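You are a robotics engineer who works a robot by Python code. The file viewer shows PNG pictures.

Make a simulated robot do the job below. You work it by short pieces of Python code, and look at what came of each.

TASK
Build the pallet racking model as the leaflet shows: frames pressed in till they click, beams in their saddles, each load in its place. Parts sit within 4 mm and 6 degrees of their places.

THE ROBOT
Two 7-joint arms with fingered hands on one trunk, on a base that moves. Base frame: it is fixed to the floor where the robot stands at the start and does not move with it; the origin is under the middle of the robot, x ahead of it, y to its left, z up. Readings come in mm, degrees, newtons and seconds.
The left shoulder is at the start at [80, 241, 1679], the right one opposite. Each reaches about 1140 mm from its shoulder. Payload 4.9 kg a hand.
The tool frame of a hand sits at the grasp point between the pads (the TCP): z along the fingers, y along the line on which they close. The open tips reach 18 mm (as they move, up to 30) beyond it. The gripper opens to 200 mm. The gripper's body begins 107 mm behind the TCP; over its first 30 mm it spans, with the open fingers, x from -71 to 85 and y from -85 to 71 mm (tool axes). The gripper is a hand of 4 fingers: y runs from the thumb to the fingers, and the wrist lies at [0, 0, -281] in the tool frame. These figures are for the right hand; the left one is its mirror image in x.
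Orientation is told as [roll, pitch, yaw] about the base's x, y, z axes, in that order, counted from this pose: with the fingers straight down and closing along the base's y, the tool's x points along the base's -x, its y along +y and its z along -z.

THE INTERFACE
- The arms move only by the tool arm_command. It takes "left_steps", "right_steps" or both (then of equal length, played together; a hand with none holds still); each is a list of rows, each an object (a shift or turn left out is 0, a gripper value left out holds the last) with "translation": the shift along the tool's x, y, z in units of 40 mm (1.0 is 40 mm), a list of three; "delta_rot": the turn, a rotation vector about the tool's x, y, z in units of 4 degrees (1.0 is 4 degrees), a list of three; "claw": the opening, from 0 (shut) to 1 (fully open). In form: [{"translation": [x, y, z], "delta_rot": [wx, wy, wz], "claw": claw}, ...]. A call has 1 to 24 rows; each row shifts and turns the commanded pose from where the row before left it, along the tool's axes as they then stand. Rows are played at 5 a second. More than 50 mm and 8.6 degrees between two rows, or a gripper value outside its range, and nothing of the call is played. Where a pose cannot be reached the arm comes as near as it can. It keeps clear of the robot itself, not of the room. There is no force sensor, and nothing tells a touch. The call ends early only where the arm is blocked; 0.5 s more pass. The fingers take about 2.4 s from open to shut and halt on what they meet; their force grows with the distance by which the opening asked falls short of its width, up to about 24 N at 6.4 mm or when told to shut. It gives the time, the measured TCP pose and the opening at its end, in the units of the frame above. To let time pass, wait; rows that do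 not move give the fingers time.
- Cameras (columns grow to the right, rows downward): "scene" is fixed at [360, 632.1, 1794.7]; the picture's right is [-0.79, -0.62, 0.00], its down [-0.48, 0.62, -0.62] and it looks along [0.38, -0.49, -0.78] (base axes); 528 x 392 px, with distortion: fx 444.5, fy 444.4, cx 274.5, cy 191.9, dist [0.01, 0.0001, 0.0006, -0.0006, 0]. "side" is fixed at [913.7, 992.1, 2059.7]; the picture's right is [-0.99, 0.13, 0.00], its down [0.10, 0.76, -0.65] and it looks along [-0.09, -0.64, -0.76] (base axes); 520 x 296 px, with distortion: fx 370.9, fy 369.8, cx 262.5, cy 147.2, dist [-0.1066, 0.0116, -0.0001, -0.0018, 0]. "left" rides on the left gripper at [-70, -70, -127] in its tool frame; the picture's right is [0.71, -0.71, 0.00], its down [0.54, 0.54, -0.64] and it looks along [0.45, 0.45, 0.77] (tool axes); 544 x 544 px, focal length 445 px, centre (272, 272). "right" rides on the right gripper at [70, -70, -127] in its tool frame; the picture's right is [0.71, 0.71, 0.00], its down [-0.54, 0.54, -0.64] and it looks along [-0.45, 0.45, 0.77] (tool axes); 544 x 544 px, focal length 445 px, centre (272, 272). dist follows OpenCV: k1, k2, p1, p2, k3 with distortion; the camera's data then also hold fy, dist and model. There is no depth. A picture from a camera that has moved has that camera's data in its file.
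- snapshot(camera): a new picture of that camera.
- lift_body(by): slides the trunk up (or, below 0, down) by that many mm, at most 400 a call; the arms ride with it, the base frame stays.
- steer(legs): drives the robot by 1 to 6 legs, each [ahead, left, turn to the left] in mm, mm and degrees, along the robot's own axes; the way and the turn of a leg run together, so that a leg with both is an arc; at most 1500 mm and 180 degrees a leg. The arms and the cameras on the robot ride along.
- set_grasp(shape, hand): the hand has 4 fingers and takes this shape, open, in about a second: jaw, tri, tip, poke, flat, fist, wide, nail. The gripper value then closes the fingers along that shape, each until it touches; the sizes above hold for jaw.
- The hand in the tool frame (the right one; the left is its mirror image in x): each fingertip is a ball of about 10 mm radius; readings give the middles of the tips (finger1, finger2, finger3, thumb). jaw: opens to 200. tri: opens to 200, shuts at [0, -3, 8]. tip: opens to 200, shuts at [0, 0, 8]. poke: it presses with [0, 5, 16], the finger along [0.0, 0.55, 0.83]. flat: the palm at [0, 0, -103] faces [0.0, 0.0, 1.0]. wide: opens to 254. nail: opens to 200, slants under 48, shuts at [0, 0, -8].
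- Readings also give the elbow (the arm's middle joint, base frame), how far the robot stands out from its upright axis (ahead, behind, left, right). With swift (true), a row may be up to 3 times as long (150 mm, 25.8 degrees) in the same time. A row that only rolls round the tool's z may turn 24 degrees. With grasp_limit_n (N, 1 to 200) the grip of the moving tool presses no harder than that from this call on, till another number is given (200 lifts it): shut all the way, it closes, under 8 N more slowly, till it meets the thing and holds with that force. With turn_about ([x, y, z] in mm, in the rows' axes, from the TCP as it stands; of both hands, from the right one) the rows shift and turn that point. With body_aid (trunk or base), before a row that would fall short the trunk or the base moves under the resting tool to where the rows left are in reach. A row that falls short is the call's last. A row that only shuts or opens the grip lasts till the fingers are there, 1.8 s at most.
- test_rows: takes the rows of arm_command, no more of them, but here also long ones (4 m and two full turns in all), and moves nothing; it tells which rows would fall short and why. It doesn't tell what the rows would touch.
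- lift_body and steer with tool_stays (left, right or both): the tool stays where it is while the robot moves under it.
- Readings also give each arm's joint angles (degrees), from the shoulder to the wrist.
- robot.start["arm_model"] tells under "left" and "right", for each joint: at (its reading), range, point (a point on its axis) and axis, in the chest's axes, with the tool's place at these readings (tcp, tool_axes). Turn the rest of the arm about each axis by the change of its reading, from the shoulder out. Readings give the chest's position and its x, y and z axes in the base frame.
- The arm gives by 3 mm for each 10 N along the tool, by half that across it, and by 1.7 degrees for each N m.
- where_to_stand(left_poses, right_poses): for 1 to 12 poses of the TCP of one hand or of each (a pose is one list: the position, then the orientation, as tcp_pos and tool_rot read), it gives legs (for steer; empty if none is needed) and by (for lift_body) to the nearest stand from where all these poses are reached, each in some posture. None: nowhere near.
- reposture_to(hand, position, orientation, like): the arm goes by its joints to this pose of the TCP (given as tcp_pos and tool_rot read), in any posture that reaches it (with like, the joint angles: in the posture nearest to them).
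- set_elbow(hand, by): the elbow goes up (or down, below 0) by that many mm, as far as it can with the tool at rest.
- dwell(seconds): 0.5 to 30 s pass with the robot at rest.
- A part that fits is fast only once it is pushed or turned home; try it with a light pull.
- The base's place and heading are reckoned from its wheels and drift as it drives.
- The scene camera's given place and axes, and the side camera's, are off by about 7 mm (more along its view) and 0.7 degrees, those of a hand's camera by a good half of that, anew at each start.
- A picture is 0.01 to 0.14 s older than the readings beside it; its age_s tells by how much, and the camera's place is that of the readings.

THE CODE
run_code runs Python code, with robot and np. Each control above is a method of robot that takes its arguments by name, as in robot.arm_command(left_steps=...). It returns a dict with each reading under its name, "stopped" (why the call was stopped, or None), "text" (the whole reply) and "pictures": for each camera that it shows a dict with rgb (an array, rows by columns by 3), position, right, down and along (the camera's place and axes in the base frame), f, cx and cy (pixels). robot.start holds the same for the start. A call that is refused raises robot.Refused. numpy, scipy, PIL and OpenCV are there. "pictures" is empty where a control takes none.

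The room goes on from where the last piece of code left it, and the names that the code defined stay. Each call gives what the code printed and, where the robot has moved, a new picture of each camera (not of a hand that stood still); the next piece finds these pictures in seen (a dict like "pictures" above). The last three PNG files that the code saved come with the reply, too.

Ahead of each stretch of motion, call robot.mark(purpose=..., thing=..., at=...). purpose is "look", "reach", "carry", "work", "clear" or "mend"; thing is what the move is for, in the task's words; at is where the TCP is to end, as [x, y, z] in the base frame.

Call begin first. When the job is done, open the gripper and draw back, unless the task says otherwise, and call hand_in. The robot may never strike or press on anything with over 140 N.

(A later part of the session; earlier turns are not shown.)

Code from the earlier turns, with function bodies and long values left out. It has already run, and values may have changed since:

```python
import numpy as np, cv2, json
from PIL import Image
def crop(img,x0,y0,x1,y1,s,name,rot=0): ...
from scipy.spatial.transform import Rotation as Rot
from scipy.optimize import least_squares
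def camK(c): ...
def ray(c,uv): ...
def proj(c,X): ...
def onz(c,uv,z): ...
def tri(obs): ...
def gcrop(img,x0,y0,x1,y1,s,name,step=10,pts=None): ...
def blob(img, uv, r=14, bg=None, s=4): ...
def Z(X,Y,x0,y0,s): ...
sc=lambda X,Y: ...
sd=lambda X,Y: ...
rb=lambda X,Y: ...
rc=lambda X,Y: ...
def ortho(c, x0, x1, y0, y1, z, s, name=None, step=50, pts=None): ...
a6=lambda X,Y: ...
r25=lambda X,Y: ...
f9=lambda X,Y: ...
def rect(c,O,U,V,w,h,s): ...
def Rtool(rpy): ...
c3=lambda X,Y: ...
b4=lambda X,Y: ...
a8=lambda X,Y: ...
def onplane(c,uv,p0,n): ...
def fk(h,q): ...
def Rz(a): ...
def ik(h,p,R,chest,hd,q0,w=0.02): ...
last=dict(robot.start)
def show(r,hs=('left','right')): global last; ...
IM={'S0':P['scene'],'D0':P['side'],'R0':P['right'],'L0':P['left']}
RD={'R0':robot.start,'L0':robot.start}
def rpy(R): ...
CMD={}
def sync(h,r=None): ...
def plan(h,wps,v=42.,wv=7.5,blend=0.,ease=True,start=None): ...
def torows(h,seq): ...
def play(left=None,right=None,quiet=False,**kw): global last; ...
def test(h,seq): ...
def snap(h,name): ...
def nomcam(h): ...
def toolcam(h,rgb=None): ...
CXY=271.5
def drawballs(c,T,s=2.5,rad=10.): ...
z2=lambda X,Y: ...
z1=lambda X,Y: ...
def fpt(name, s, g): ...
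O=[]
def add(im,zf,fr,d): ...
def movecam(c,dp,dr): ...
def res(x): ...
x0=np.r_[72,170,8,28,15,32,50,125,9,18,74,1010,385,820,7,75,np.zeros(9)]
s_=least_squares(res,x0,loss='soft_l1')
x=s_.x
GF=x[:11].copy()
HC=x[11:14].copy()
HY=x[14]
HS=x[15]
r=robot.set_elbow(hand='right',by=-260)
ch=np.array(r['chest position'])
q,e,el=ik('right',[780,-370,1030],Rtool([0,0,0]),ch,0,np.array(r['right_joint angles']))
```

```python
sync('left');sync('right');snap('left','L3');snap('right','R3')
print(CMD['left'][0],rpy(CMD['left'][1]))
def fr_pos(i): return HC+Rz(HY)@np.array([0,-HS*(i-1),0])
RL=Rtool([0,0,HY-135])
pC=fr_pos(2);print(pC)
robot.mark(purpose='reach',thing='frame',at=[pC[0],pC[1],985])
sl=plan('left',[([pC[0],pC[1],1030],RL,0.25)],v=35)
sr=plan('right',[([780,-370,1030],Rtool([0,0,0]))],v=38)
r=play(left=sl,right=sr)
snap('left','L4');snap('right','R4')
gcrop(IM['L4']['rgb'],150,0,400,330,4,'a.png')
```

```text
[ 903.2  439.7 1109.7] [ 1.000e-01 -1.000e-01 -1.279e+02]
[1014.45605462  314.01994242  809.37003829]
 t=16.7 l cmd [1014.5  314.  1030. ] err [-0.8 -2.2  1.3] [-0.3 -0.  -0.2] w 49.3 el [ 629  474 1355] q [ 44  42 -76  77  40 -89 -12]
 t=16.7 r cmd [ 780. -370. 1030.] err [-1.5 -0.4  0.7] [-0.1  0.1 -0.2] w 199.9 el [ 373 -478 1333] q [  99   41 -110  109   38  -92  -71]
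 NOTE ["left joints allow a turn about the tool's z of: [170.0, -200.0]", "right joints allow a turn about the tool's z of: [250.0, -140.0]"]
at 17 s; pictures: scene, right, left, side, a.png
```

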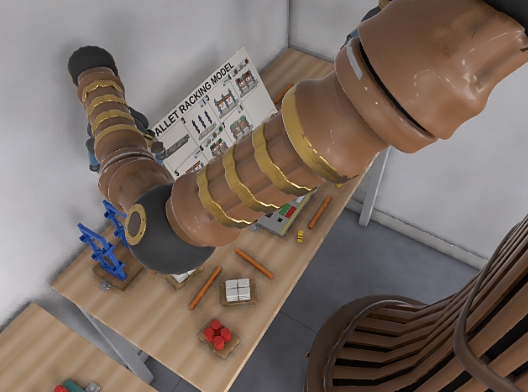

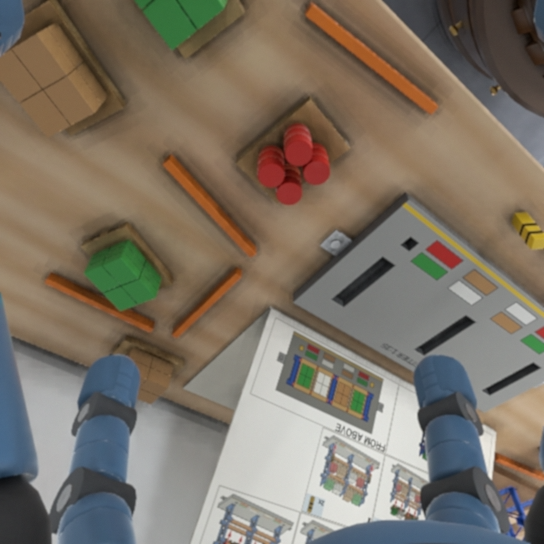

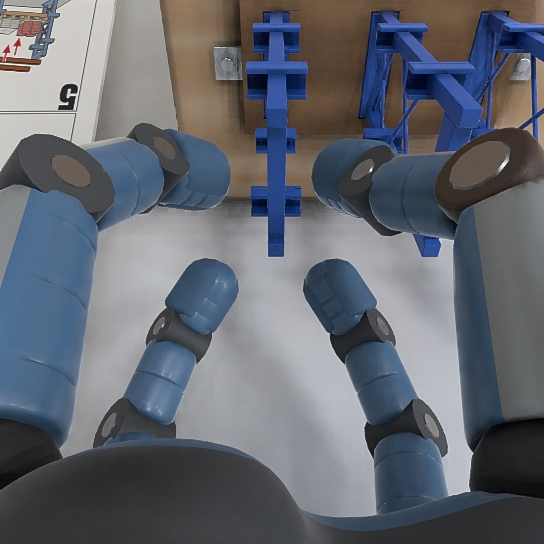

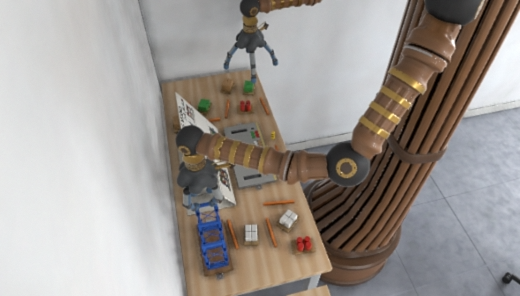

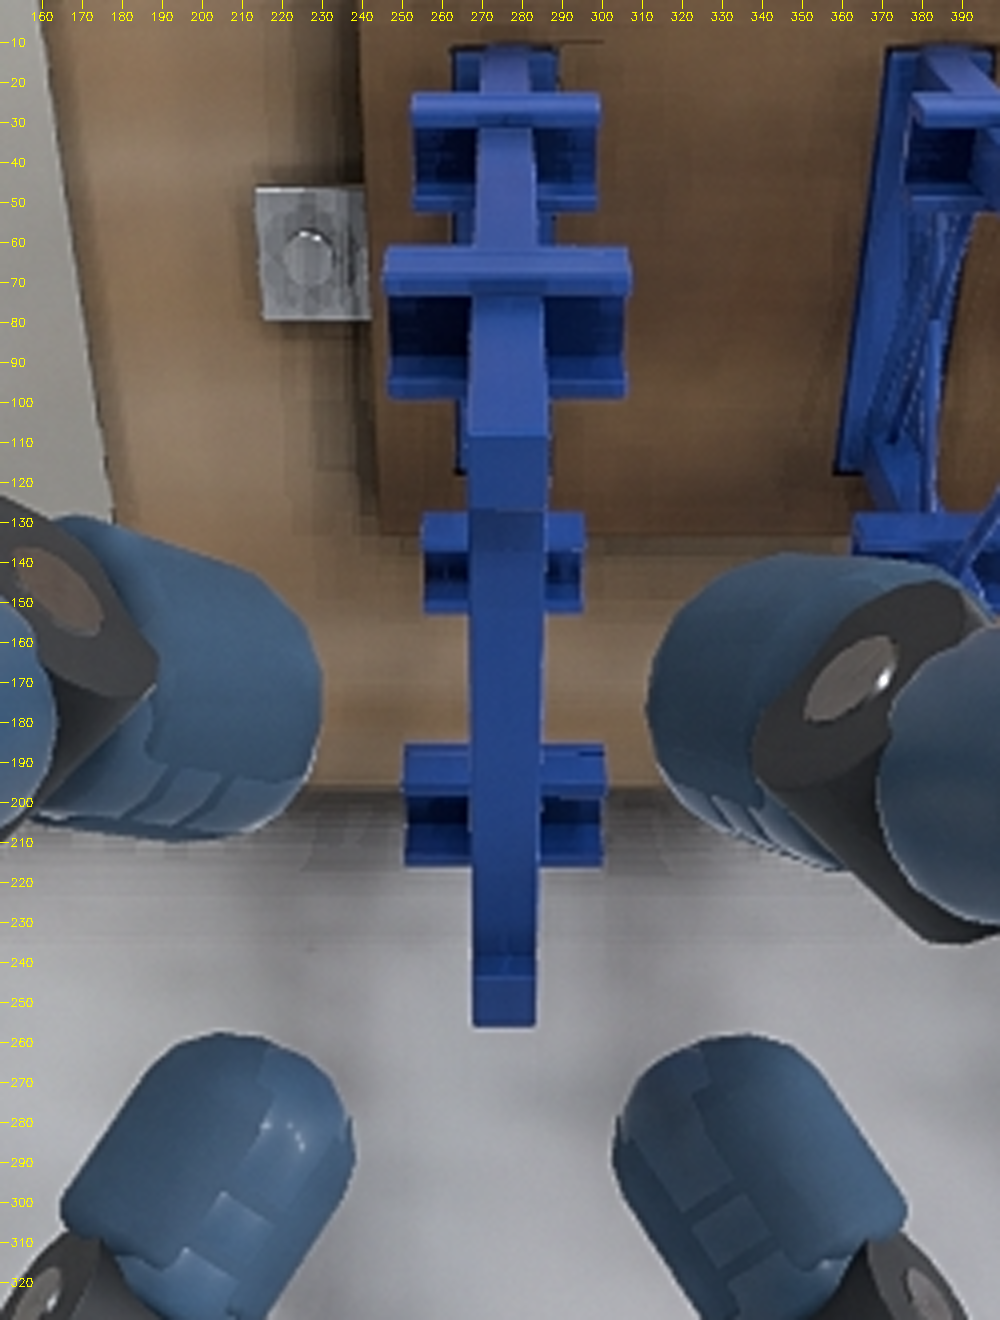

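```python
z4=lambda X,Y:Z(X,Y,150,0,4)
add('L4',z4,2,{'nt_n':((468,434),(547,434)),'nt_f':((469,510),(546,510)),'ft_n':((472,976),(537,976)),'ft_f':((473,1026),(536,1026)),'uf_b':((386,248),(629,248)),'uf_k':((388,398),(627,398)),'lf_b':((412,94),(599,94)),'lf_k':((414,211),(597,211)),'ur_b':((404,744),(603,744)),'ur_t':((402,784),(606,784)),'ur_k':((405,866),(603,866)),'lr_b':((422,513),(584,513)),'lr_k':((424,612),(583,612)),'sl_n':((450,46),(560,46)),'sl_f':((454,473),None)})
def fpt(name,s,g):
    L,H,w,sw,sd_,su,z1b,z2b,sh,hw,hl,sdb=g
    if name[0] in 'ul' :
        zb=z2b if name[0]=='u' else z1b;uc=-su if name[1]=='f' else su
        T={'b':(uc-sdb/2,sw/2,zb),'t':(uc-sd_/2,sw/2,zb+sh),'k':(uc+sd_/2,sw/2,zb+sh)}[name[3]]
    else: T={'nt_n':(-L/2,w/2,H),'nt_f':(-L/2+w,w/2,H),'ft_n':(L/2-w,w/2,H),'ft_f':(L/2,w/2,H),'sl_n':(-hl/2,hw/2,0),'sl_f':(hl/2,hw/2,0)}[name]
    return np.array([T[0],s*T[1],T[2]])
def res(x):
    g=x[:12];c0=x[12:15];yaw=x[15];sp=x[16]
    cams={n:movecam(IM[n],x[20+6*i:23+6*i],x[17:20]+x[23+6*i:26+6*i]) for i,n in enumerate(['L1','L2','L4'])}
    out=[]
    for im,fr,k,s,uv in O:
        X=c0+Rz(yaw)@(fpt(k,s,g)+np.array([0,-sp*(fr-1),0]))
        out+=list((proj(cams[im],X)[0]-uv)/.4)
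    pr=x[20:].reshape(3,6)/np.array([[2,2,1,.15,.15,.15],[1,1,1,.12,.12,.12],[1,1,1,.12,.12,.12]])
    return np.r_[out,x[17:20]/.4,pr.ravel()]
s_=least_squares(res,np.r_[GF,14,HC,HY,HS,np.zeros(21)],loss='soft_l1');x=s_.x
print('L,H,w,sw,sd,su,z1b,z2b,sh,hw,hl,sdb',x[:12].round(1));print(x[12:17].round(1),x[17:20].round(2),x[20:].reshape(3,6).round(2),np.sqrt(np.mean(s_.fun**2)))
GF=x[:12].copy();HC=x[12:15].copy();HY=x[15];HS=x[16]
print(fr_pos(2), IM['L4']['position'],last['left_tcp_pos'])
gcrop(IM['L4']['rgb'],350,0,544,170,7,'a.png')
```

```text
L,H,w,sw,sd,su,z1b,z2b,sh,hw,hl,sdb [ 73.6 179.8   7.8  28.1  12.4  32.7  49.3 130.1  10.2  19.4  75.5  15.1]
[1007.5  388.4  804.7    6.7   75.6] [-0.13 -0.24  0.02] [[-0.43 -0.58 -0.32 -0.01 -0.   -0.07]
 [ 0.2   0.23  0.12 -0.09  0.01 -0.  ]
 [-0.09 -0.08  0.19  0.07 -0.02  0.05]] 0.7996240605665687
[1016.39261335  313.30463207  804.69767148] [ 916.7  300.7 1157.5] [1013.7, 311.8, 1031.3]
at 17 s; pictures: a.png
```

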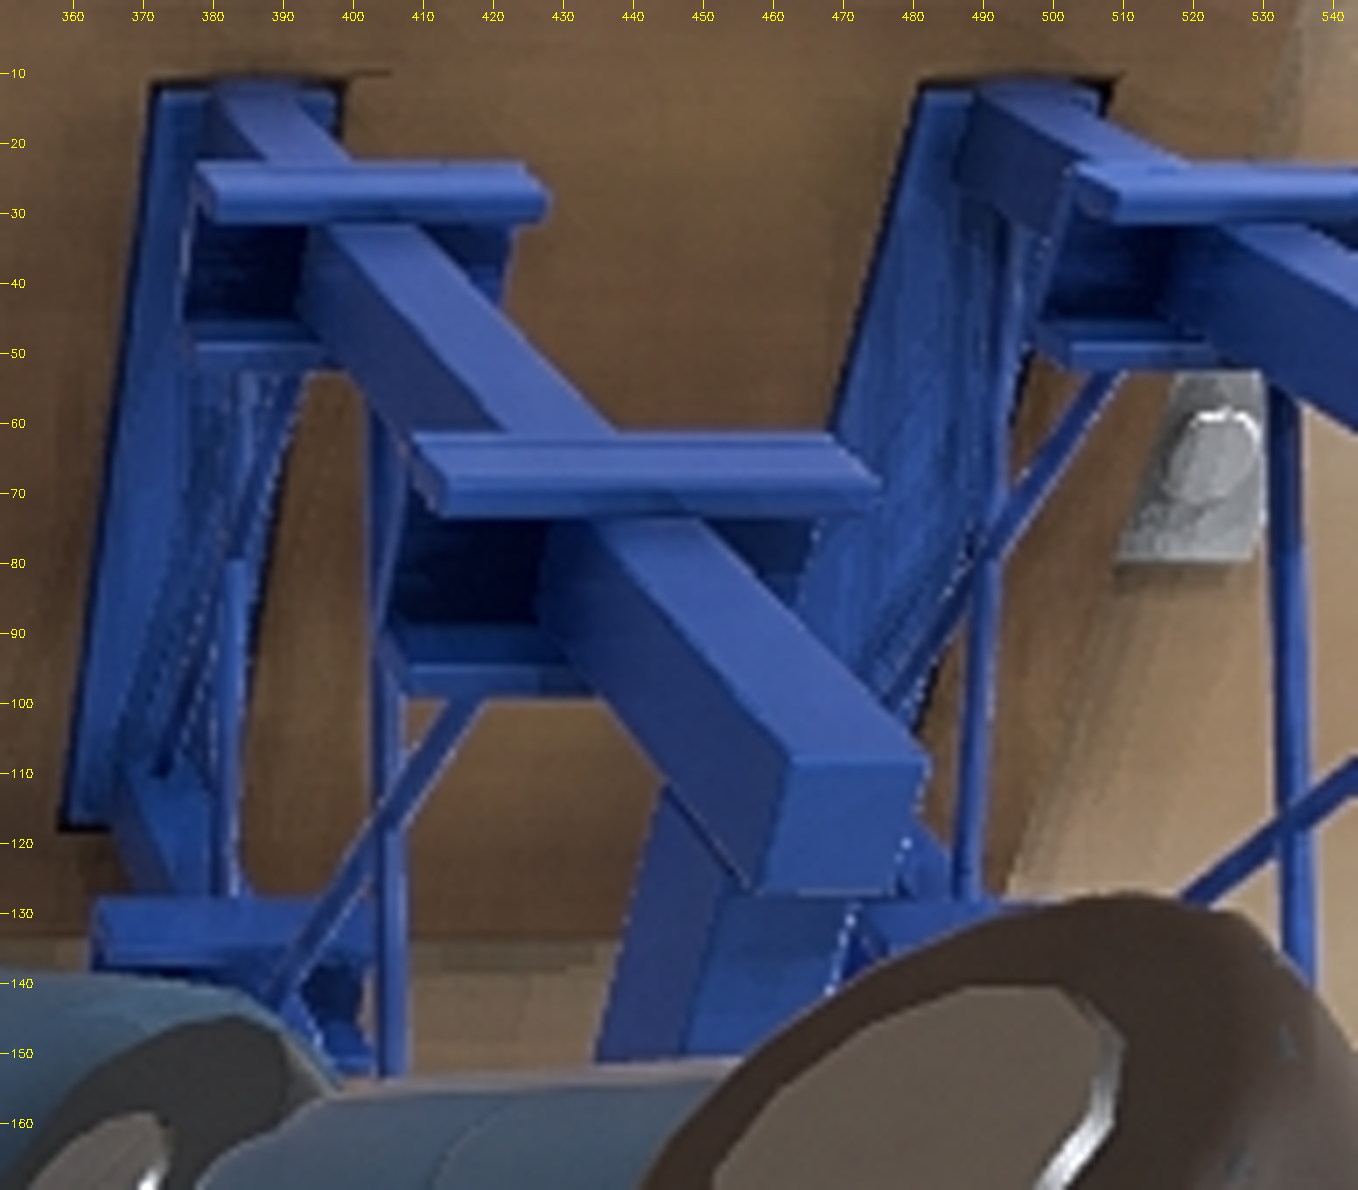

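```python
g=np.array([1016.2,316.3,981.0])
sq=plan('left',[(g,RL)],v=18)
sq+=[(g,RL,None),(g,RL,0.0)]
r=play(left=sq)
print(r['left_fingertips'])
snap('left','L5')
gcrop(IM['L5']['rgb'],130,0,420,400,3,'a.png',20)
```

```text
t=19.5 l cmd [1016.2  316.3  981. ] err [-1.6 -1.6  0.9] [-0.2  0.  -0.1] w 16.2 el [ 629  459 1347] q [ 42  40 -76  70  39 -83 -14]
 NOTE ["left joints allow a turn about the tool's z of: [170.0, -200.0]"]
[[-8.9, -1.3, 3.8], [0.6, 9.6, 3.9], [9.4, 0.2, 4.0], [0.0, -12.4, 4.1]]
at 19 s; pictures: scene, left, side, a.png
```

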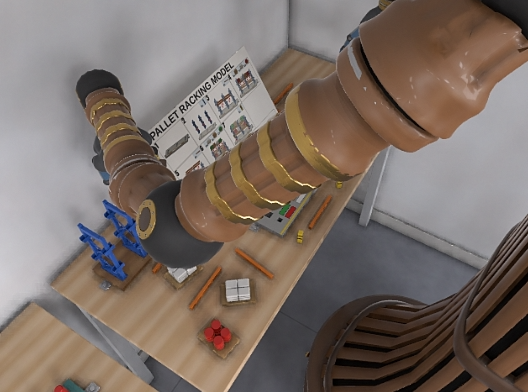

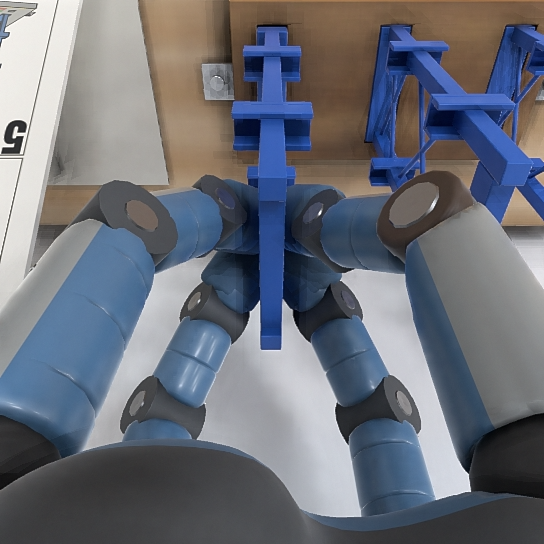

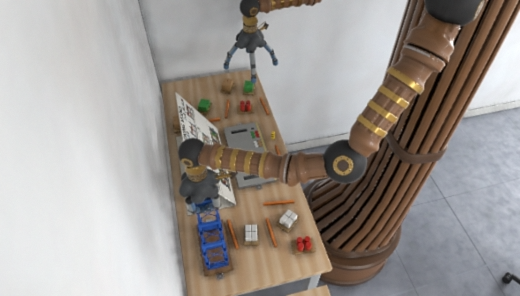

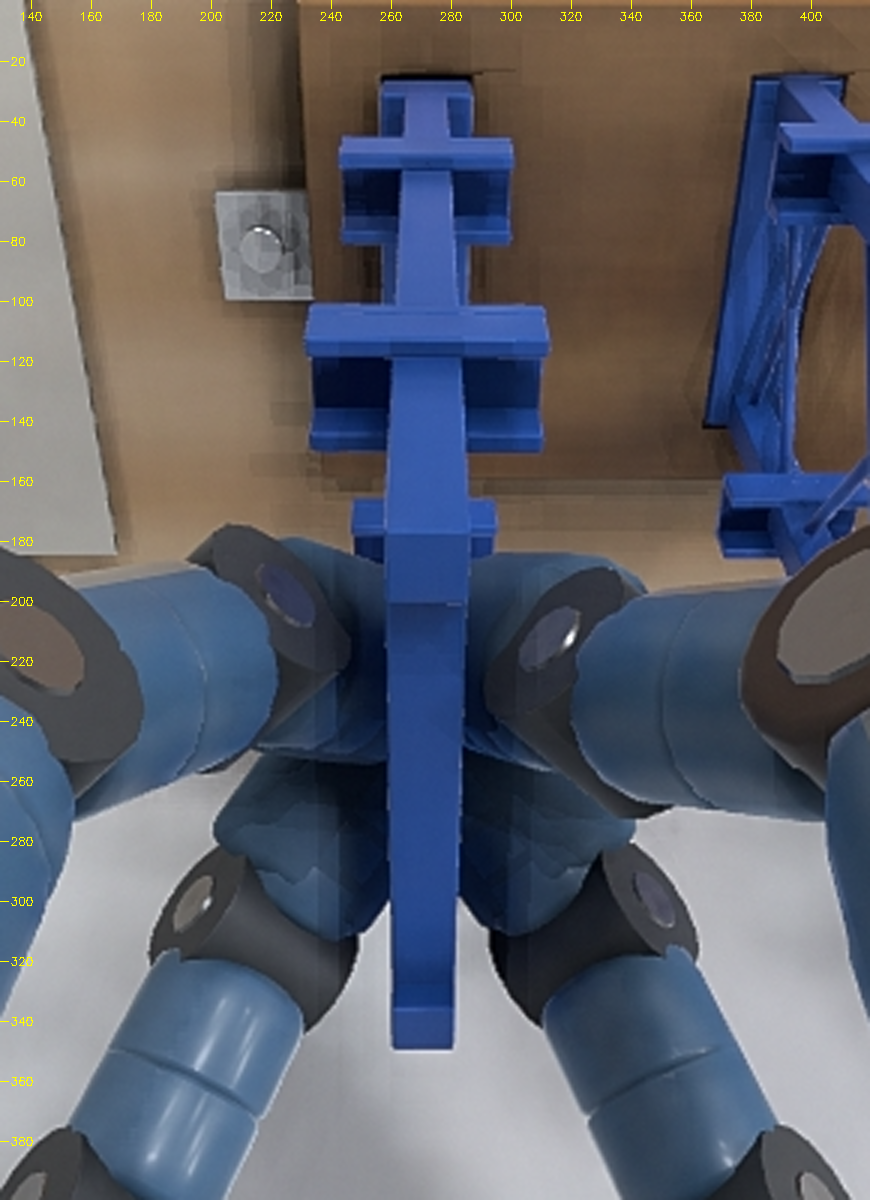

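```python
z5=lambda X,Y:Z(X,Y,130,0,3)
def obs_of(zf,d):
    o=[]
    for k,(a,b) in d.items():
        if a:o.append((k,-1,zf(*a)))
        if b:o.append((k,1,zf(*b)))
    return o
o5=obs_of(z5,{'nt_n':((385,533),(469,533)),'nt_f':((386,602),(465,602)),'ft_n':((393,1008),(455,1008)),'ft_f':((393,1049),(454,1049)),'uf_b':((309,307),(545,308)),'uf_k':((309,451),(542,451)),'lf_b':((341,137),(512,138)),'lf_k':((342,245),(511,245)),'lr_b':((353,499),(496,500))})
def fitframe(c,o,x0):
    def f(x):
        R=Rot.from_euler('xyz',x[3:],degrees=True).as_matrix()
        return np.concatenate([proj(c,x[:3]+R@fpt(k,s,GF))[0]-uv for k,s,uv in o])
    s=least_squares(f,x0);return s.x,np.sqrt(np.mean(s.fun**2))
c5=movecam(IM['L5'],np.zeros(3),np.array([-.13,-.24,0.02]))
xf,e=fitframe(c5,o5,np.r_[fr_pos(2),0,0,HY]);print(xf.round(1),e)
print('slot near',onz(c5,[z5(380,74),z5(474,74)],HC[2]).round(1),(fr_pos(2)+Rz(HY)@fpt('sl_n',-1,GF)).round(1))
gcrop(IM['L5']['rgb'],380,10,544,240,6,'a.png')
```

```text
[ 1.0142e+03  3.1380e+02  8.1810e+02 -2.0000e-01 -4.0000e-01  6.4000e+00] 0.33125181018136246
slot near [[977.8 300.2 804.7]
 [975.5 319.2 804.7]] [980.  299.2 804.7]
at 19 s; pictures: a.png
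```

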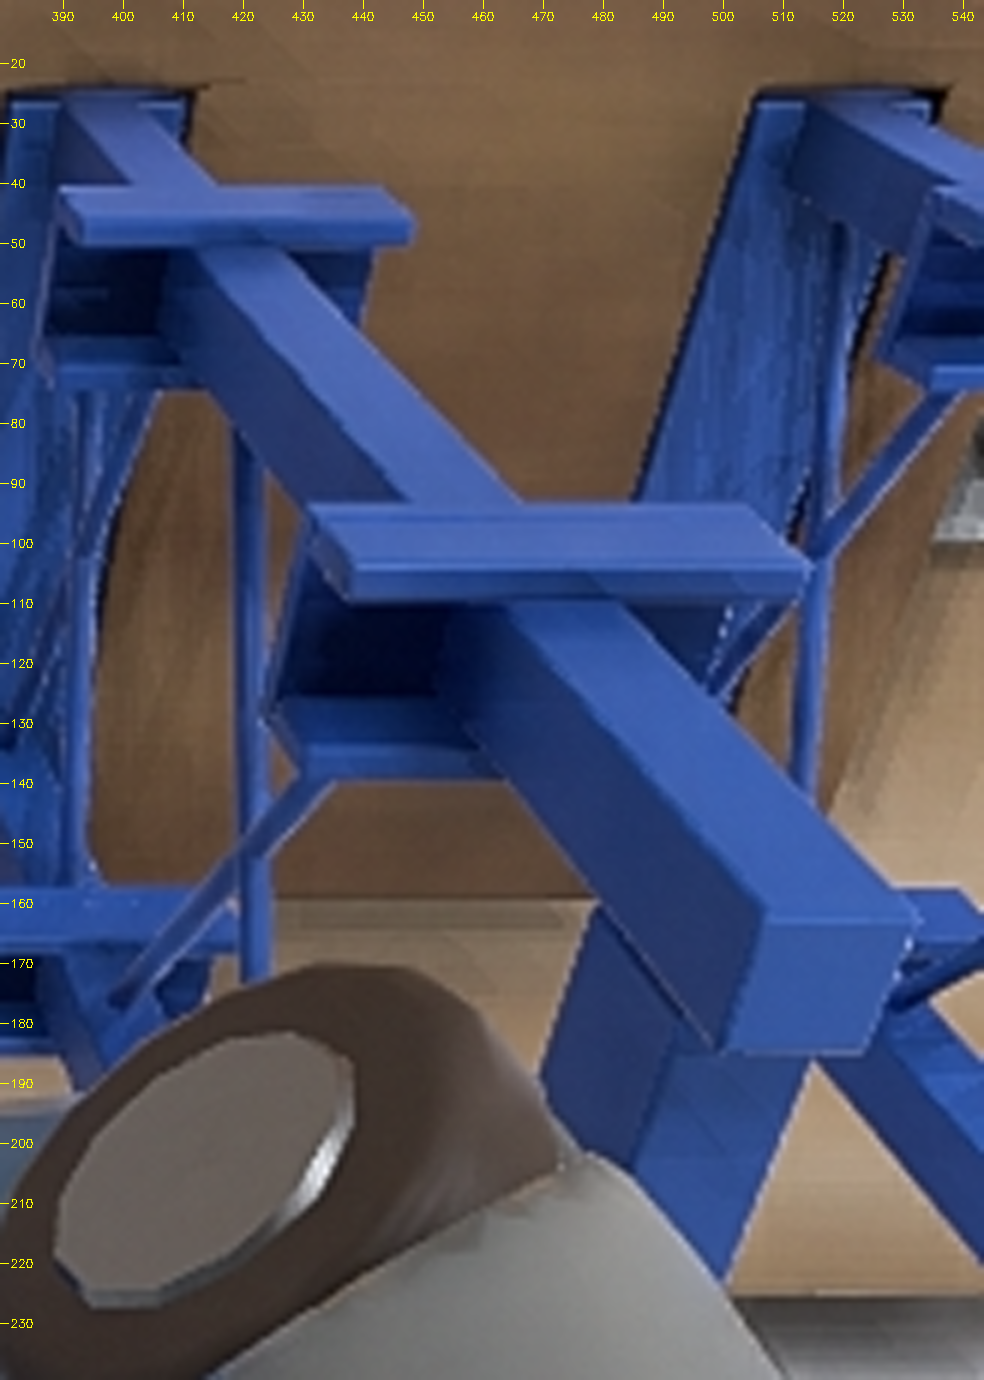

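```python
z6=lambda X,Y:Z(X,Y,380,10,6)
c5b=movecam(c5,np.array([2.2,-1.0,0]),np.zeros(3))
def onface(c,pts,fr,v):
    R=Rz(HY);p0=fr_pos(fr)
    return ((onplane(c,pts,p0+R@np.array([0,v,0]),R[:,1])-p0)@R).round(1)
print('bar',onface(c5b,[z6(678,1040),z6(635,1170),z6(598,910),z6(543,1080),z6(722,1052),z6(768,917)],1,-3.9))
print('saddle',onface(c5b,[z6(309,506),z6(351,567),z6(346,600),z6(303,779),z6(308,745),z6(272,698),z6(265,722)],1,-14))
print('foot',onface(c5b,[z6(755,100),z6(630,500)],0,-8.5))
```

```text
bar [[-27.2  -3.9 176.6]
 [-19.3  -3.9 177. ]
 [-28.2  -3.9 163.5]
 [-17.2  -3.9 163.5]
 [-29.   -3.9 181.2]
 [-36.4  -3.9 180.8]]
saddle [[-39.6 -14.  129.8]
 [-39.3 -14.  139.7]
 [-37.4 -14.  140.2]
 [-25.8 -14.  140.1]
 [-27.9 -14.  139.6]
 [-27.5 -14.  131. ]
 [-25.7 -14.  130.7]]
foot [[-36.6  -8.5  -0.5]
 [  3.6  -8.5  -1.5]]
at 19 s; pictures: none, as the robot has not moved
```

```python
PM={'su':0.,'sv':132.,'hu':-62.,'hv':131.,'t1':-56.,'t2':-74.,'v1':36.,'v2':94.}
def pfeat(m):
    f={'slotL':(0,m['sv'],37,9,'k'),'slotM':(0,0,37,9,'k'),'slotR':(0,-m['sv'],37,9,'k'),'holeL':(m['hu'],m['hv'],5.5,5.5,'k'),'holeR':(m['hu'],-m['hv'],5.5,5.5,'k')}
    for n,v,c1,c2 in(('1',m['v2'],'g','r'),('2',m['v1'],'b','w'),('3',-m['v1'],'w','b'),('4',-m['v2'],'g','r')):
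        f['a'+n]=(m['t1'],v,7,20,c1);f['b'+n]=(m['t2'],v,7,20,c2)
    return f
PP=np.array([846.,-30.,816.,6.9])
def PW(q,pp=None):
    pp=PP if pp is None else pp
    return pp[:3]+np.array(q,float)@Rz(pp[3]).T
def PLoc(X,pp=None):
    pp=PP if pp is None else pp
    return (np.array(X,float)-pp[:3])@Rz(pp[3])
def prect(c,u0,u1,v0,v1,z=0.,s=3.,pp=None):
    us=u1-(np.arange(int(round((u1-u0)*s)))+.5)/s;vs=v1-(np.arange(int(round((v1-v0)*s)))+.5)/s
    VV,UU=np.meshgrid(vs,us)
    uv=projf(c,PW(np.c_[UU.ravel(),VV.ravel(),np.full(UU.size,z)],pp)).reshape(UU.shape+(2,)).astype(np.float32)
    return cv2.remap(c['rgb'],uv[...,0],uv[...,1],cv2.INTER_CUBIC),UU,VV
def projf(c,X):
    K,d,R,p=camK(c);Y=(np.array(X,float).reshape(-1,3)-p)@R.T
    x=Y[:,0]/Y[:,2];y=Y[:,1]/Y[:,2];r2=x*x+y*y;k=1+d[0]*r2+d[1]*r2*r2
    xd=x*k+2*d[2]*x*y+d[3]*(r2+2*x*x);yd=y*k+d[2]*(r2+2*y*y)+2*d[3]*x*y
    return np.c_[K[0,0]*xd+K[0,2],K[1,1]*yd+K[1,2]]
proj=projf
def pdetect(c,names=None,mar=12,verbose=False):
    out={}
    for k,(u,v,hu,hv,col) in pfeat(PM).items():
        if names and k not in names: continue
        im,UU,VV=prect(c,u-hu-mar,u+hu+mar,v-hv-mar,v+hv+mar);im=im.astype(float)
        valid=im.sum(2)>0
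        r_,g_,b_=im.transpose(2,0,1);lum=im.mean(2)
        grey=valid&(np.ptp(im,axis=2)<14)&(lum>85)&(lum<175)
        if grey.sum()<100: continue
        bg=np.median(im[grey],0)
        f={'k':bg.mean()-lum,'g':g_-(r_+b_)/2,'r':r_-g_*1.0-np.maximum(0,g_-b_)*1.5,'b':r_-b_,'w':im.min(2)-bg.mean()}[col]
        core=(abs(UU-u)<hu*.8)&(abs(VV-v)<hv*.8)
        pk=np.percentile(f[core],75 if col!='k' else 60)
        if pk<22: continue
        m=((f>pk*.5)&valid).astype(np.uint8)
        n,l=cv2.connectedComponents(m,connectivity=4)
        ids=l[core&(m>0)]
        if len(ids)==0: continue
        mm=l==np.bincount(ids).argmax()
        su_,sv_=UU[mm].std()*3**.5,VV[mm].std()*3**.5
        fill=mm.sum()/9/(4*su_*sv_)
        ok=abs(su_-hu)<2.0 and abs(sv_-hv)<2.0 and fill>.93 and not(mm[0].any() or mm[-1].any() or mm[:,0].any() or mm[:,-1].any()) and not (cv2.dilate(mm.astype(np.uint8),np.ones((5,5)))>0)[~valid].any()
        if verbose: print(k,ok,round(UU[mm].mean()-u,1),round(VV[mm].mean()-v,1),round(2*su_,1),round(2*sv_,1),round(fill,2))
        if ok: out[k]=proj(c,PW([UU[mm].mean(),VV[mm].mean(),0]))[0]
    return out
DET={}
for n in('R0','R1','R3','R4','S0','D0'):
    DET[n]=pdetect(movecam(IM[n],np.zeros(3),np.zeros(3)),verbose=(n=='R1'));print(n,list(DET[n]))
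```

```text
R0 ['slotL', 'slotM', 'slotR', 'holeL', 'holeR', 'a1', 'b1', 'a2', 'b2', 'a3', 'b3', 'a4', 'b4']
slotL True -3.9 -0.3 71.9 16.9 1.0
slotM True -3.9 0.4 72.1 17.5 1.0
slotR True -3.4 0.7 72.6 18.1 1.0
holeL True -4.5 0.7 11.4 11.0 1.01
holeR True -4.0 -0.3 11.7 11.7 1.0
a1 True -3.8 0.7 13.0 38.6 1.01
b1 True -4.1 0.7 12.9 38.6 1.01
a2 True -3.7 1.1 13.2 38.8 1.01
b2 True -4.0 1.1 12.8 38.4 1.0
a3 True -3.6 -0.2 12.8 38.4 1.0
b3 True -4.0 -0.4 13.3 38.9 1.01
a4 True -3.5 -0.4 13.1 39.3 1.0
b4 True -3.9 -0.5 13.3 39.4 1.0
R1 ['slotL', 'slotM', 'slotR', 'holeL', 'holeR', 'a1', 'b1', 'a2', 'b2', 'a3', 'b3', 'a4', 'b4']
R3 ['slotM', 'a3']
R4 ['slotL', 'slotM', 'slotR', 'holeR', 'a2', 'b2', 'a3', 'b3', 'a4', 'b4']
S0 ['slotL', 'a1', 'b1', 'a2', 'b2', 'a3']
D0 ['slotL', 'slotM', 'slotR', 'a1', 'b1', 'a2', 'b2', 'a3', 'b4']
at 19 s; pictures: none, as the robot has not moved
```

```python
def camfix(c,he,dp=np.zeros(3),dr=np.zeros(3)):
    # he: correction in the camera's own axes (shift 3, rotvec deg 3); dp,dr in base axes
    R=np.array([c['right'],c['down'],c['along']]).T
    return movecam(c,R@he[:3]+dp,np.degrees((Rot.from_rotvec(np.radians(dr))*Rot.from_rotvec(np.radians(R@he[3:]))).as_rotvec()))
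keys=list(PM)
names=['R0','R1','R3','R4']
def res(x):
    pp=x[:4];m=dict(zip(keys,np.r_[0,x[4:11]]));f=pfeat(m);he=x[11:17];out=[]
    for i,n in enumerate(names):
        d=x[17+6*i:23+6*i];c=camfix(IM[n],he,d[:3],d[3:])
        ks=list(DET[n]);X=PW([[f[k][0],f[k][1],0] for k in ks],pp)
        out+=list(((proj(c,X)-np.array([DET[n][k] for k in ks]))/.3).ravel())
        out+=list(d/np.array([3,3,.8,.12,.12,.25] if n in('R0','R1') else [.8,.8,.8,.12,.12,.12]))
    return np.r_[out,he/np.array([2,2,2,.3,.3,.3])]
s_=least_squares(res,np.r_[PP,[PM[k] for k in keys[1:]],np.zeros(30)],loss='soft_l1');x=s_.x
print(x[:4].round(1),dict(zip(keys[1:],x[4:11].round(1))),x[11:17].round(2),np.sqrt(np.mean(s_.fun**2)))
print(np.sqrt(np.diag(np.linalg.inv(s_.jac.T@s_.jac)))[:5].round(1))
PP=x[:4].copy();PM.update(dict(zip(keys[1:],x[4:11])))
print(PW([0,-PM['sv'],0]))
```

```text
[843.  -28.6 815.7   6.9] {'sv': np.float64(132.3), 'hu': np.float64(-62.8), 'hv': np.float64(132.3), 't1': np.float64(-56.2), 't2': np.float64(-74.6), 'v1': np.float64(36.9), 'v2': np.float64(95.3)} [ 0.    0.   -0.   -0.19  0.04 -0.01] 0.2879890265748536
[2.8 3.4 3.3 0.3 1. ]
[ 858.87020162 -159.99718498  815.67200703]
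at 19 s; pictures: none, as the robot has not moved
```

```python
sR=PW([0,-PM['sv'],0])
robot.mark(purpose='carry',thing='frame',at=[sR[0],sR[1],980])
RP=Rtool([0,0,PP[3]-135+.3])
p0=CMD['left'][0]
sq=plan('left',[(p0+[0,0,28],RL),([880,275,1045],RP),([845,100,1040],RP),([sR[0]+1.5,sR[1]+1,1018],RP)],v=[18,36,40,40],blend=.7)
r=play(left=sq);print(r['left_fingertips'])
snap('left','L6');snap('right','R6')
gcrop(IM['L6']['rgb'],190,0,350,190,6,'a.png')
gcrop(IM['R6']['rgb'],300,200,480,400,5,'b.png')
```

```text
t=24.2 l cmd [ 860.4 -159.  1018. ] err [ 0.6 -0.3 -1. ] [ 0.   0.  -0.2] w 0.7 el [ 671  211 1347] q [ -8  40 -66  69  36 -88  29]
 NOTE ["left joints allow a turn about the tool's z of: [220.0, -160.0]"]
[[-8.9, -1.5, 7.2], [-1.7, 9.4, 10.4], [7.5, -0.3, 8.7], [0.4, -10.8, 7.3]]
at 24 s; pictures: scene, left, side, a.png, b.png
```

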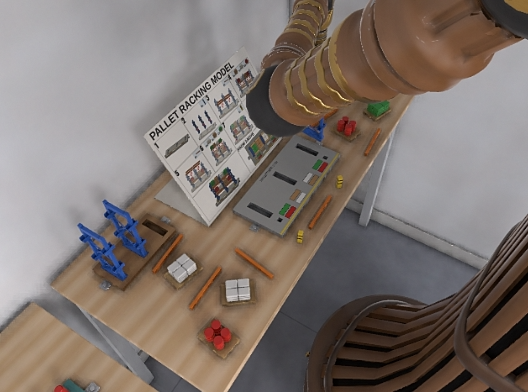

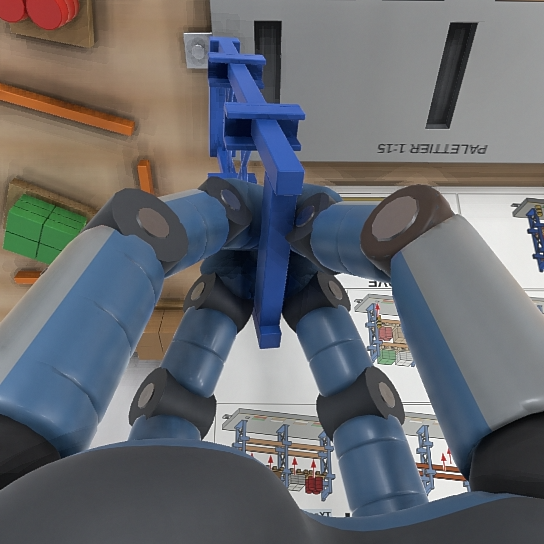

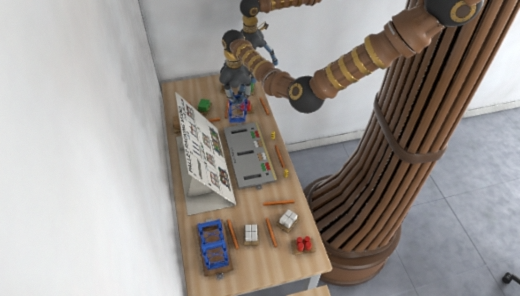

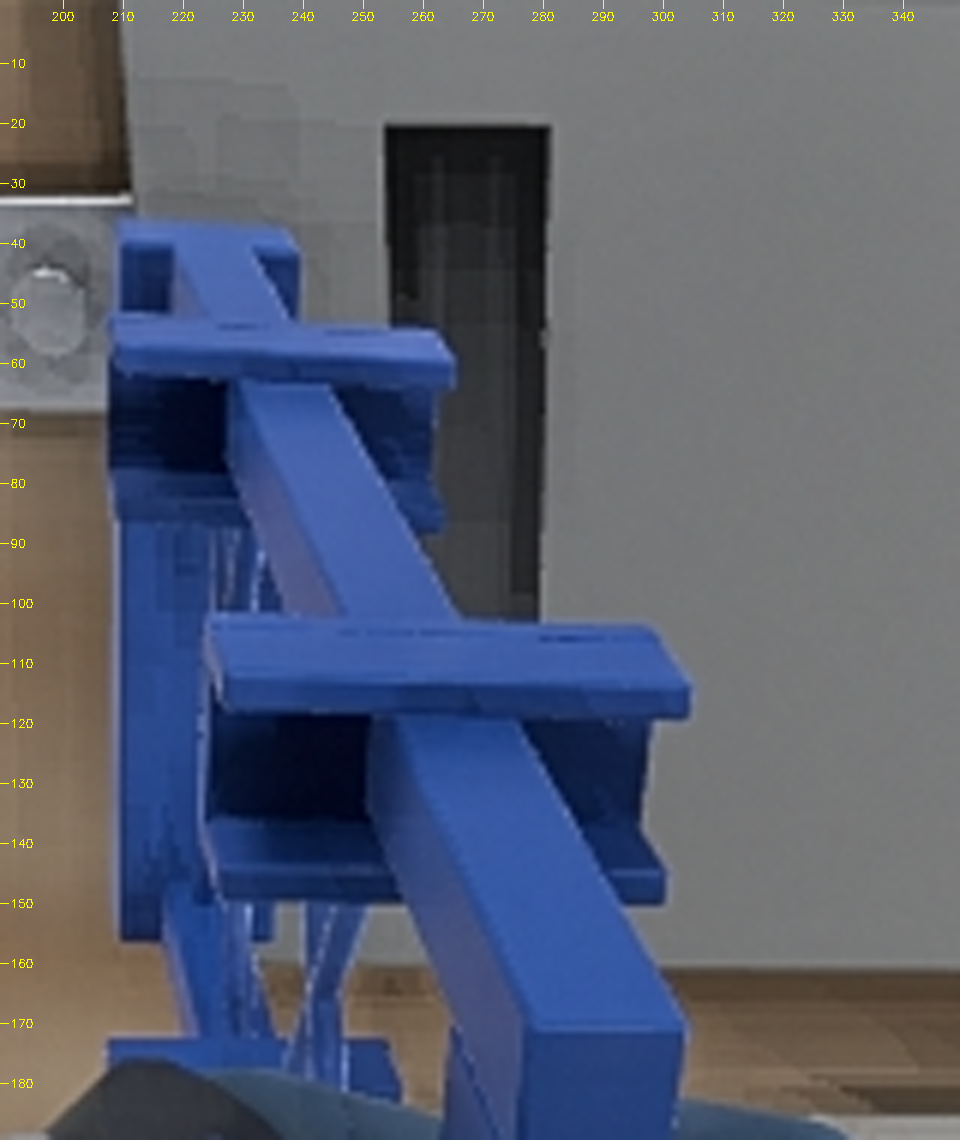

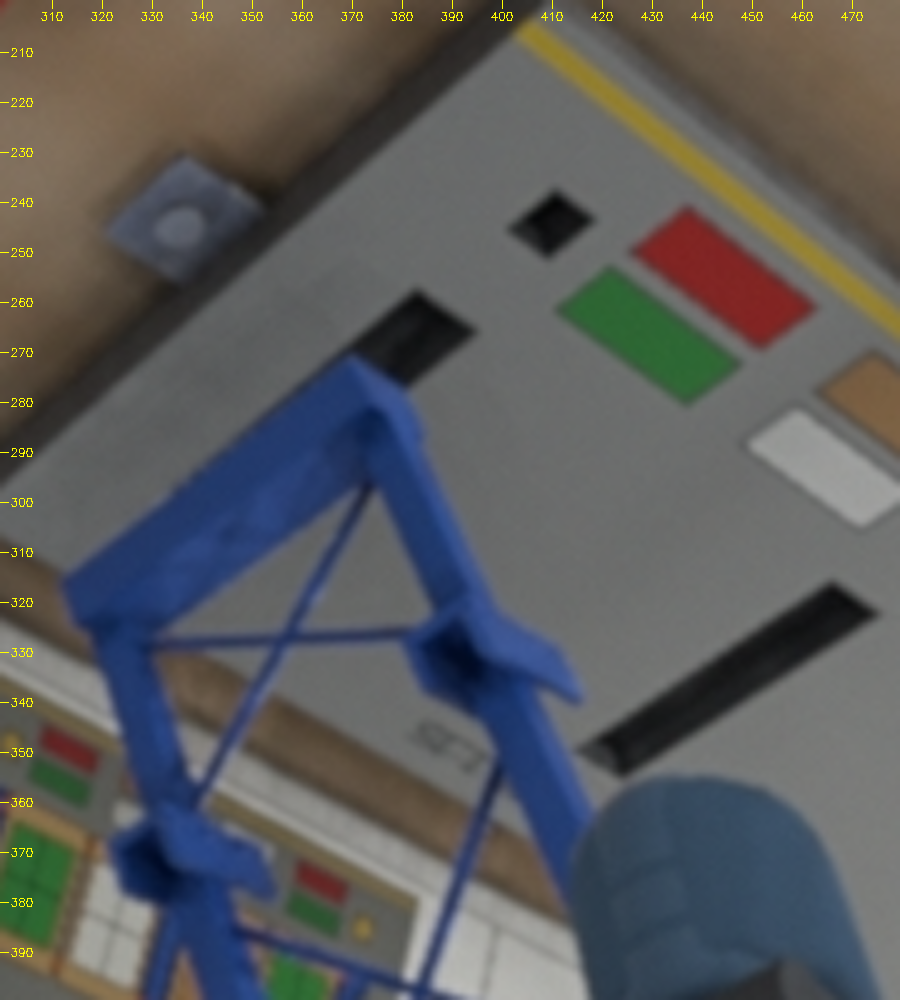

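```python
snap('left','L6b')
print('change',np.abs(IM['L6b']['rgb'].astype(float)-IM['L6']['rgb']).mean(), np.abs(cv2.GaussianBlur(IM['L6b']['rgb'].astype(float)-IM['L6']['rgb'],(0,0),1.5)).max())
gcrop(IM['L6b']['rgb'],200,160,350,360,5,'a.png')
gcrop(IM['L6b']['rgb'],400,0,500,140,6,'b.png')
```

```text
change 6.51096295595444 14.580446632897614
at 24 s; pictures: a.png, b.png
```

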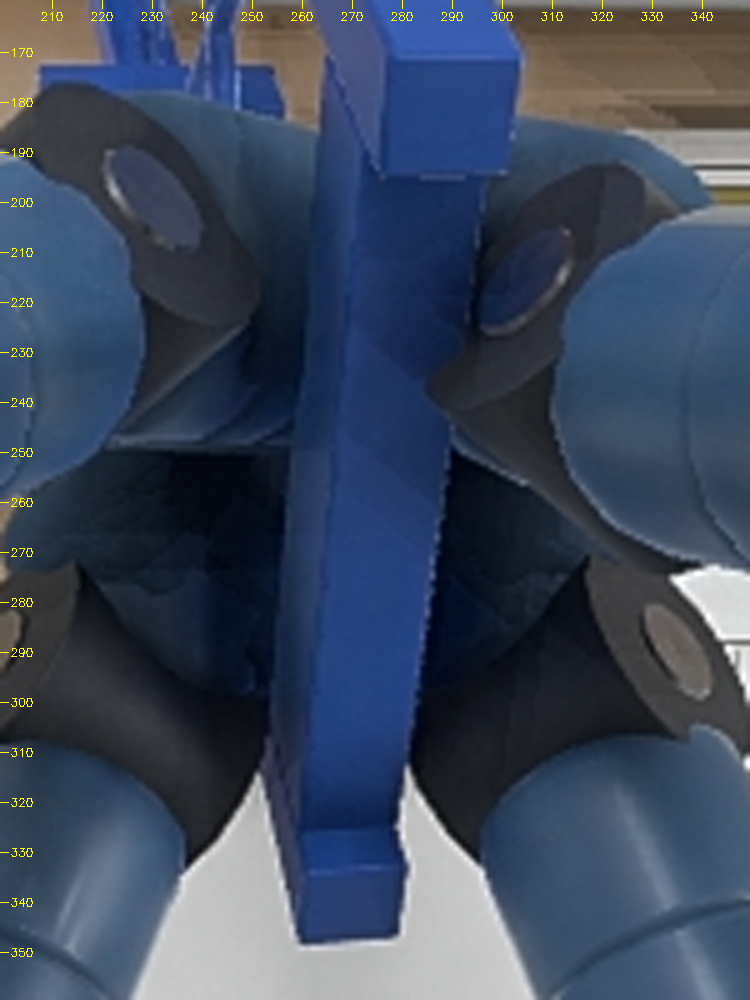

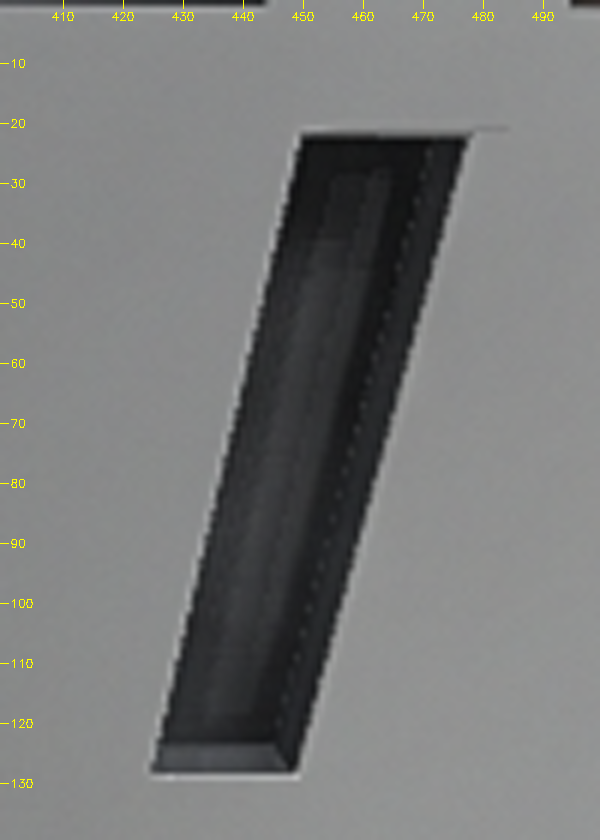

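```python
GF[4]=14.0;GF[11]=14.0;GF[6]=49.5;GF[7]=129.8;GF[8]=10.2;GF[1]=180.5
za=lambda X,Y:Z(X,Y,190,0,6);zb=lambda X,Y:Z(X,Y,200,160,5);zc=lambda X,Y:Z(X,Y,400,0,6);zr=lambda X,Y:Z(X,Y,300,200,5)
o6=obs_of(za,{'uf_b':((208,614),(655,627)),'uf_t':((218,680),(692,689)),'uf_k':((220,900),(667,904)),'lf_b':((112,313),(436,326)),'lf_t':(None,(457,364)),'lf_k':(None,(444,532)),'lr_b':((106,1040),(390,1043))})+obs_of(zb,{'nt_n':((387,58),(522,58)),'nt_f':((385,174),(513,174)),'ft_n':((302,871),(407,867)),'ft_f':((300,943),(400,937))})
slotobs=[((-1,-1,-1),za(384,125)),((-1,-1,1),za(552,125)),((0,-1,-1),zc(301,134)),((0,-1,1),zc(471,135)),((0,1,-1),zc(151,772)),((0,1,1),zc(298,773))]
footobs=[('L',(-1,-1,0),za(122,242)),('L',(-1,1,0),za(300,252)),('L',(1,-1,0),za(120,940)),('L',(1,1,0),za(273,942)),('L',(-1,-1,1),za(120,218)),('L',(-1,1,1),za(290,230)),
 ('R',(-1,-1,1),zr(352,355)),('R',(1,-1,1),zr(61,580)),('R',(1,-1,0),zr(77,622)),('R',(-1,1,0),zr(426,436)),('R',(-1,1,1),zr(405,392))]
DET['R6']=pdetect(movecam(IM['R6'],np.zeros(3),np.zeros(3)));DET['R6'].pop('slotR',None)
slotR_obs=[((-1,-1,-1),zr(418,290)),((-1,-1,1),zr(478,331)),((0,-1,-1),zr(832,581)),((0,-1,1),zr(879,613)),((0,1,-1),zr(577,751)),((0,1,1),zr(623,777))]
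def res(x):
    pp=x[:4];sl,sw=x[4:6];fp=x[6:12];fl,fw,fh=x[12:15]
    cl=camfix(IM['L6'],np.r_[0,0,0,0,0,0.],x[15:18],x[18:21]);cr=camfix(IM['R6'],np.zeros(6),x[21:24],x[24:27])
    R=Rot.from_euler('xyz',fp[3:],degrees=True).as_matrix();out=[]
    for k,s,uv in o6: out+=list((proj(cl,fp[:3]+R@fpt(k,s,GF))[0]-uv)/.5)
    for c,ob in((cl,slotobs),(cr,slotR_obs)):
        for (i,a,b),uv in ob: out+=list((proj(c,PW([a*sl/2,i*PM['sv']+b*sw/2,0],pp))[0]-uv)/.5)
    for cn,(a,b,d),uv in footobs: out+=list((proj(cl if cn=='L' else cr,fp[:3]+R@np.array([a*fl/2,b*fw/2,-d*fh]))[0]-uv)/.7)
    f=pfeat(PM)
    for k,uv in DET['R6'].items(): out+=list((proj(cr,PW([f[k][0],f[k][1],0],pp))[0]-uv)/.4)
    return np.r_[out,x[15:18]/.3,x[18:21]/.3,x[21:24]/4,x[24:27]/.4]
s_=least_squares(res,np.r_[PP,74,18,860,-185,855,-9,0,7,72,16,10,np.zeros(12)],loss='soft_l1');x=s_.x
print('plate',x[:4].round(1),'slot',x[4:6].round(1),'frame',x[6:12].round(1),'foot',x[12:15].round(1),x[15:].round(2),np.sqrt(np.mean(s_.fun**2)))
print('frame in plate',PLoc(x[6:9],x[:4]).round(1), 'tcp',PLoc(last['left_tcp_pos'],x[:4]).round(1))
```

```text
plate [846.3 -35.8 803.8   6.8] slot [73.3 18.7] frame [ 867.3 -194.3  851.7  -11.    -2.5    2.2] foot [72.9 17.5 10.1] [-0.01  0.02  0.02 -0.56 -0.02 -0.    2.07 -6.18 -8.56  0.06 -0.07 -0.12] 0.9749216099909802
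frame in plate [   2.1 -159.9   47.9] tcp [   0.  -124.4  213.2]
at 24 s; pictures: none, as the robot has not moved
```

```python
from scipy.ndimage import map_coordinates, gaussian_filter
def tipedges(img,c,t,a0,a1,rad=11.,n=14):
    uv0=proj(c,t)[0];rp=445*rad/np.linalg.norm(t-c['position'])
    g=gaussian_filter(img.astype(float),(0.6,0.6,0));out=[]
    for a in np.radians(np.linspace(a0,a1,n)):
        rs=np.arange(rp*.6,rp*1.6,.2);u=uv0[0]+rs*np.cos(a);v=uv0[1]+rs*np.sin(a)
        if u.min()<1 or v.min()<1 or u.max()>542: continue
        pr=np.array([map_coordinates(g[...,k],[v,u],order=1) for k in range(3)])
        d=np.linalg.norm(np.gradient(pr,axis=1),axis=0);d=gaussian_filter(d,2)
        i=d.argmax();out.append((u[i],v[i]))
    return np.array(out)
TIP={}
for n,h in(('L0','left'),('L2','left'),('L4','left'),('R0','right'),('R4','right')):
    c=toolcam(h,IM[n]['rgb']);T=np.array(RD[n][h+'_fingertips']);r_=np.linalg.norm(T[:,:2],axis=1).mean()
    r_=RD[n][h+'_grip_width']/2+10 if False else r_
    T=np.c_[T[:,:2]/np.linalg.norm(T[:,:2],axis=1,keepdims=True),np.zeros(4)].round()*r_+[0,0,8]
    print(n,r_,RD[n][h+'_grip_width'])
    im=cv2.resize(c['rgb'],None,fx=2,fy=2,interpolation=cv2.INTER_CUBIC).copy();TIP[n]=[]
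    for t in T:
        u,v=proj(c,t)[0]
        if v<20: continue
        far=v>230;left=u<272
        a0,a1={(True,True):(-140,20),(True,False):(160,320),(False,True):(-60,70),(False,False):(130,250)}[(bool(far),bool(left))]
        e=tipedges(c['rgb'],c,t,a0,a1);TIP[n].append((t,e))
        for p_ in e: cv2.circle(im,tuple(np.round((p_+.5)*2-.5).astype(int)),2,(255,255,0),-1)
    TIP[n+'im']=im
Image.fromarray(np.vstack([TIP['L0im'][650:850],TIP['L2im'][100:760],TIP['L4im'][230:680],TIP['R4im'][650:850]])).save('a.png')
```

```text
L0 110.10031798022956 199.8
L2 69.17639614135243 119.3
L4 34.62623190232081 49.3
R0 109.12566581587971 199.9
R4 109.12566581587971 199.9
at 24 s; pictures: a.png
```

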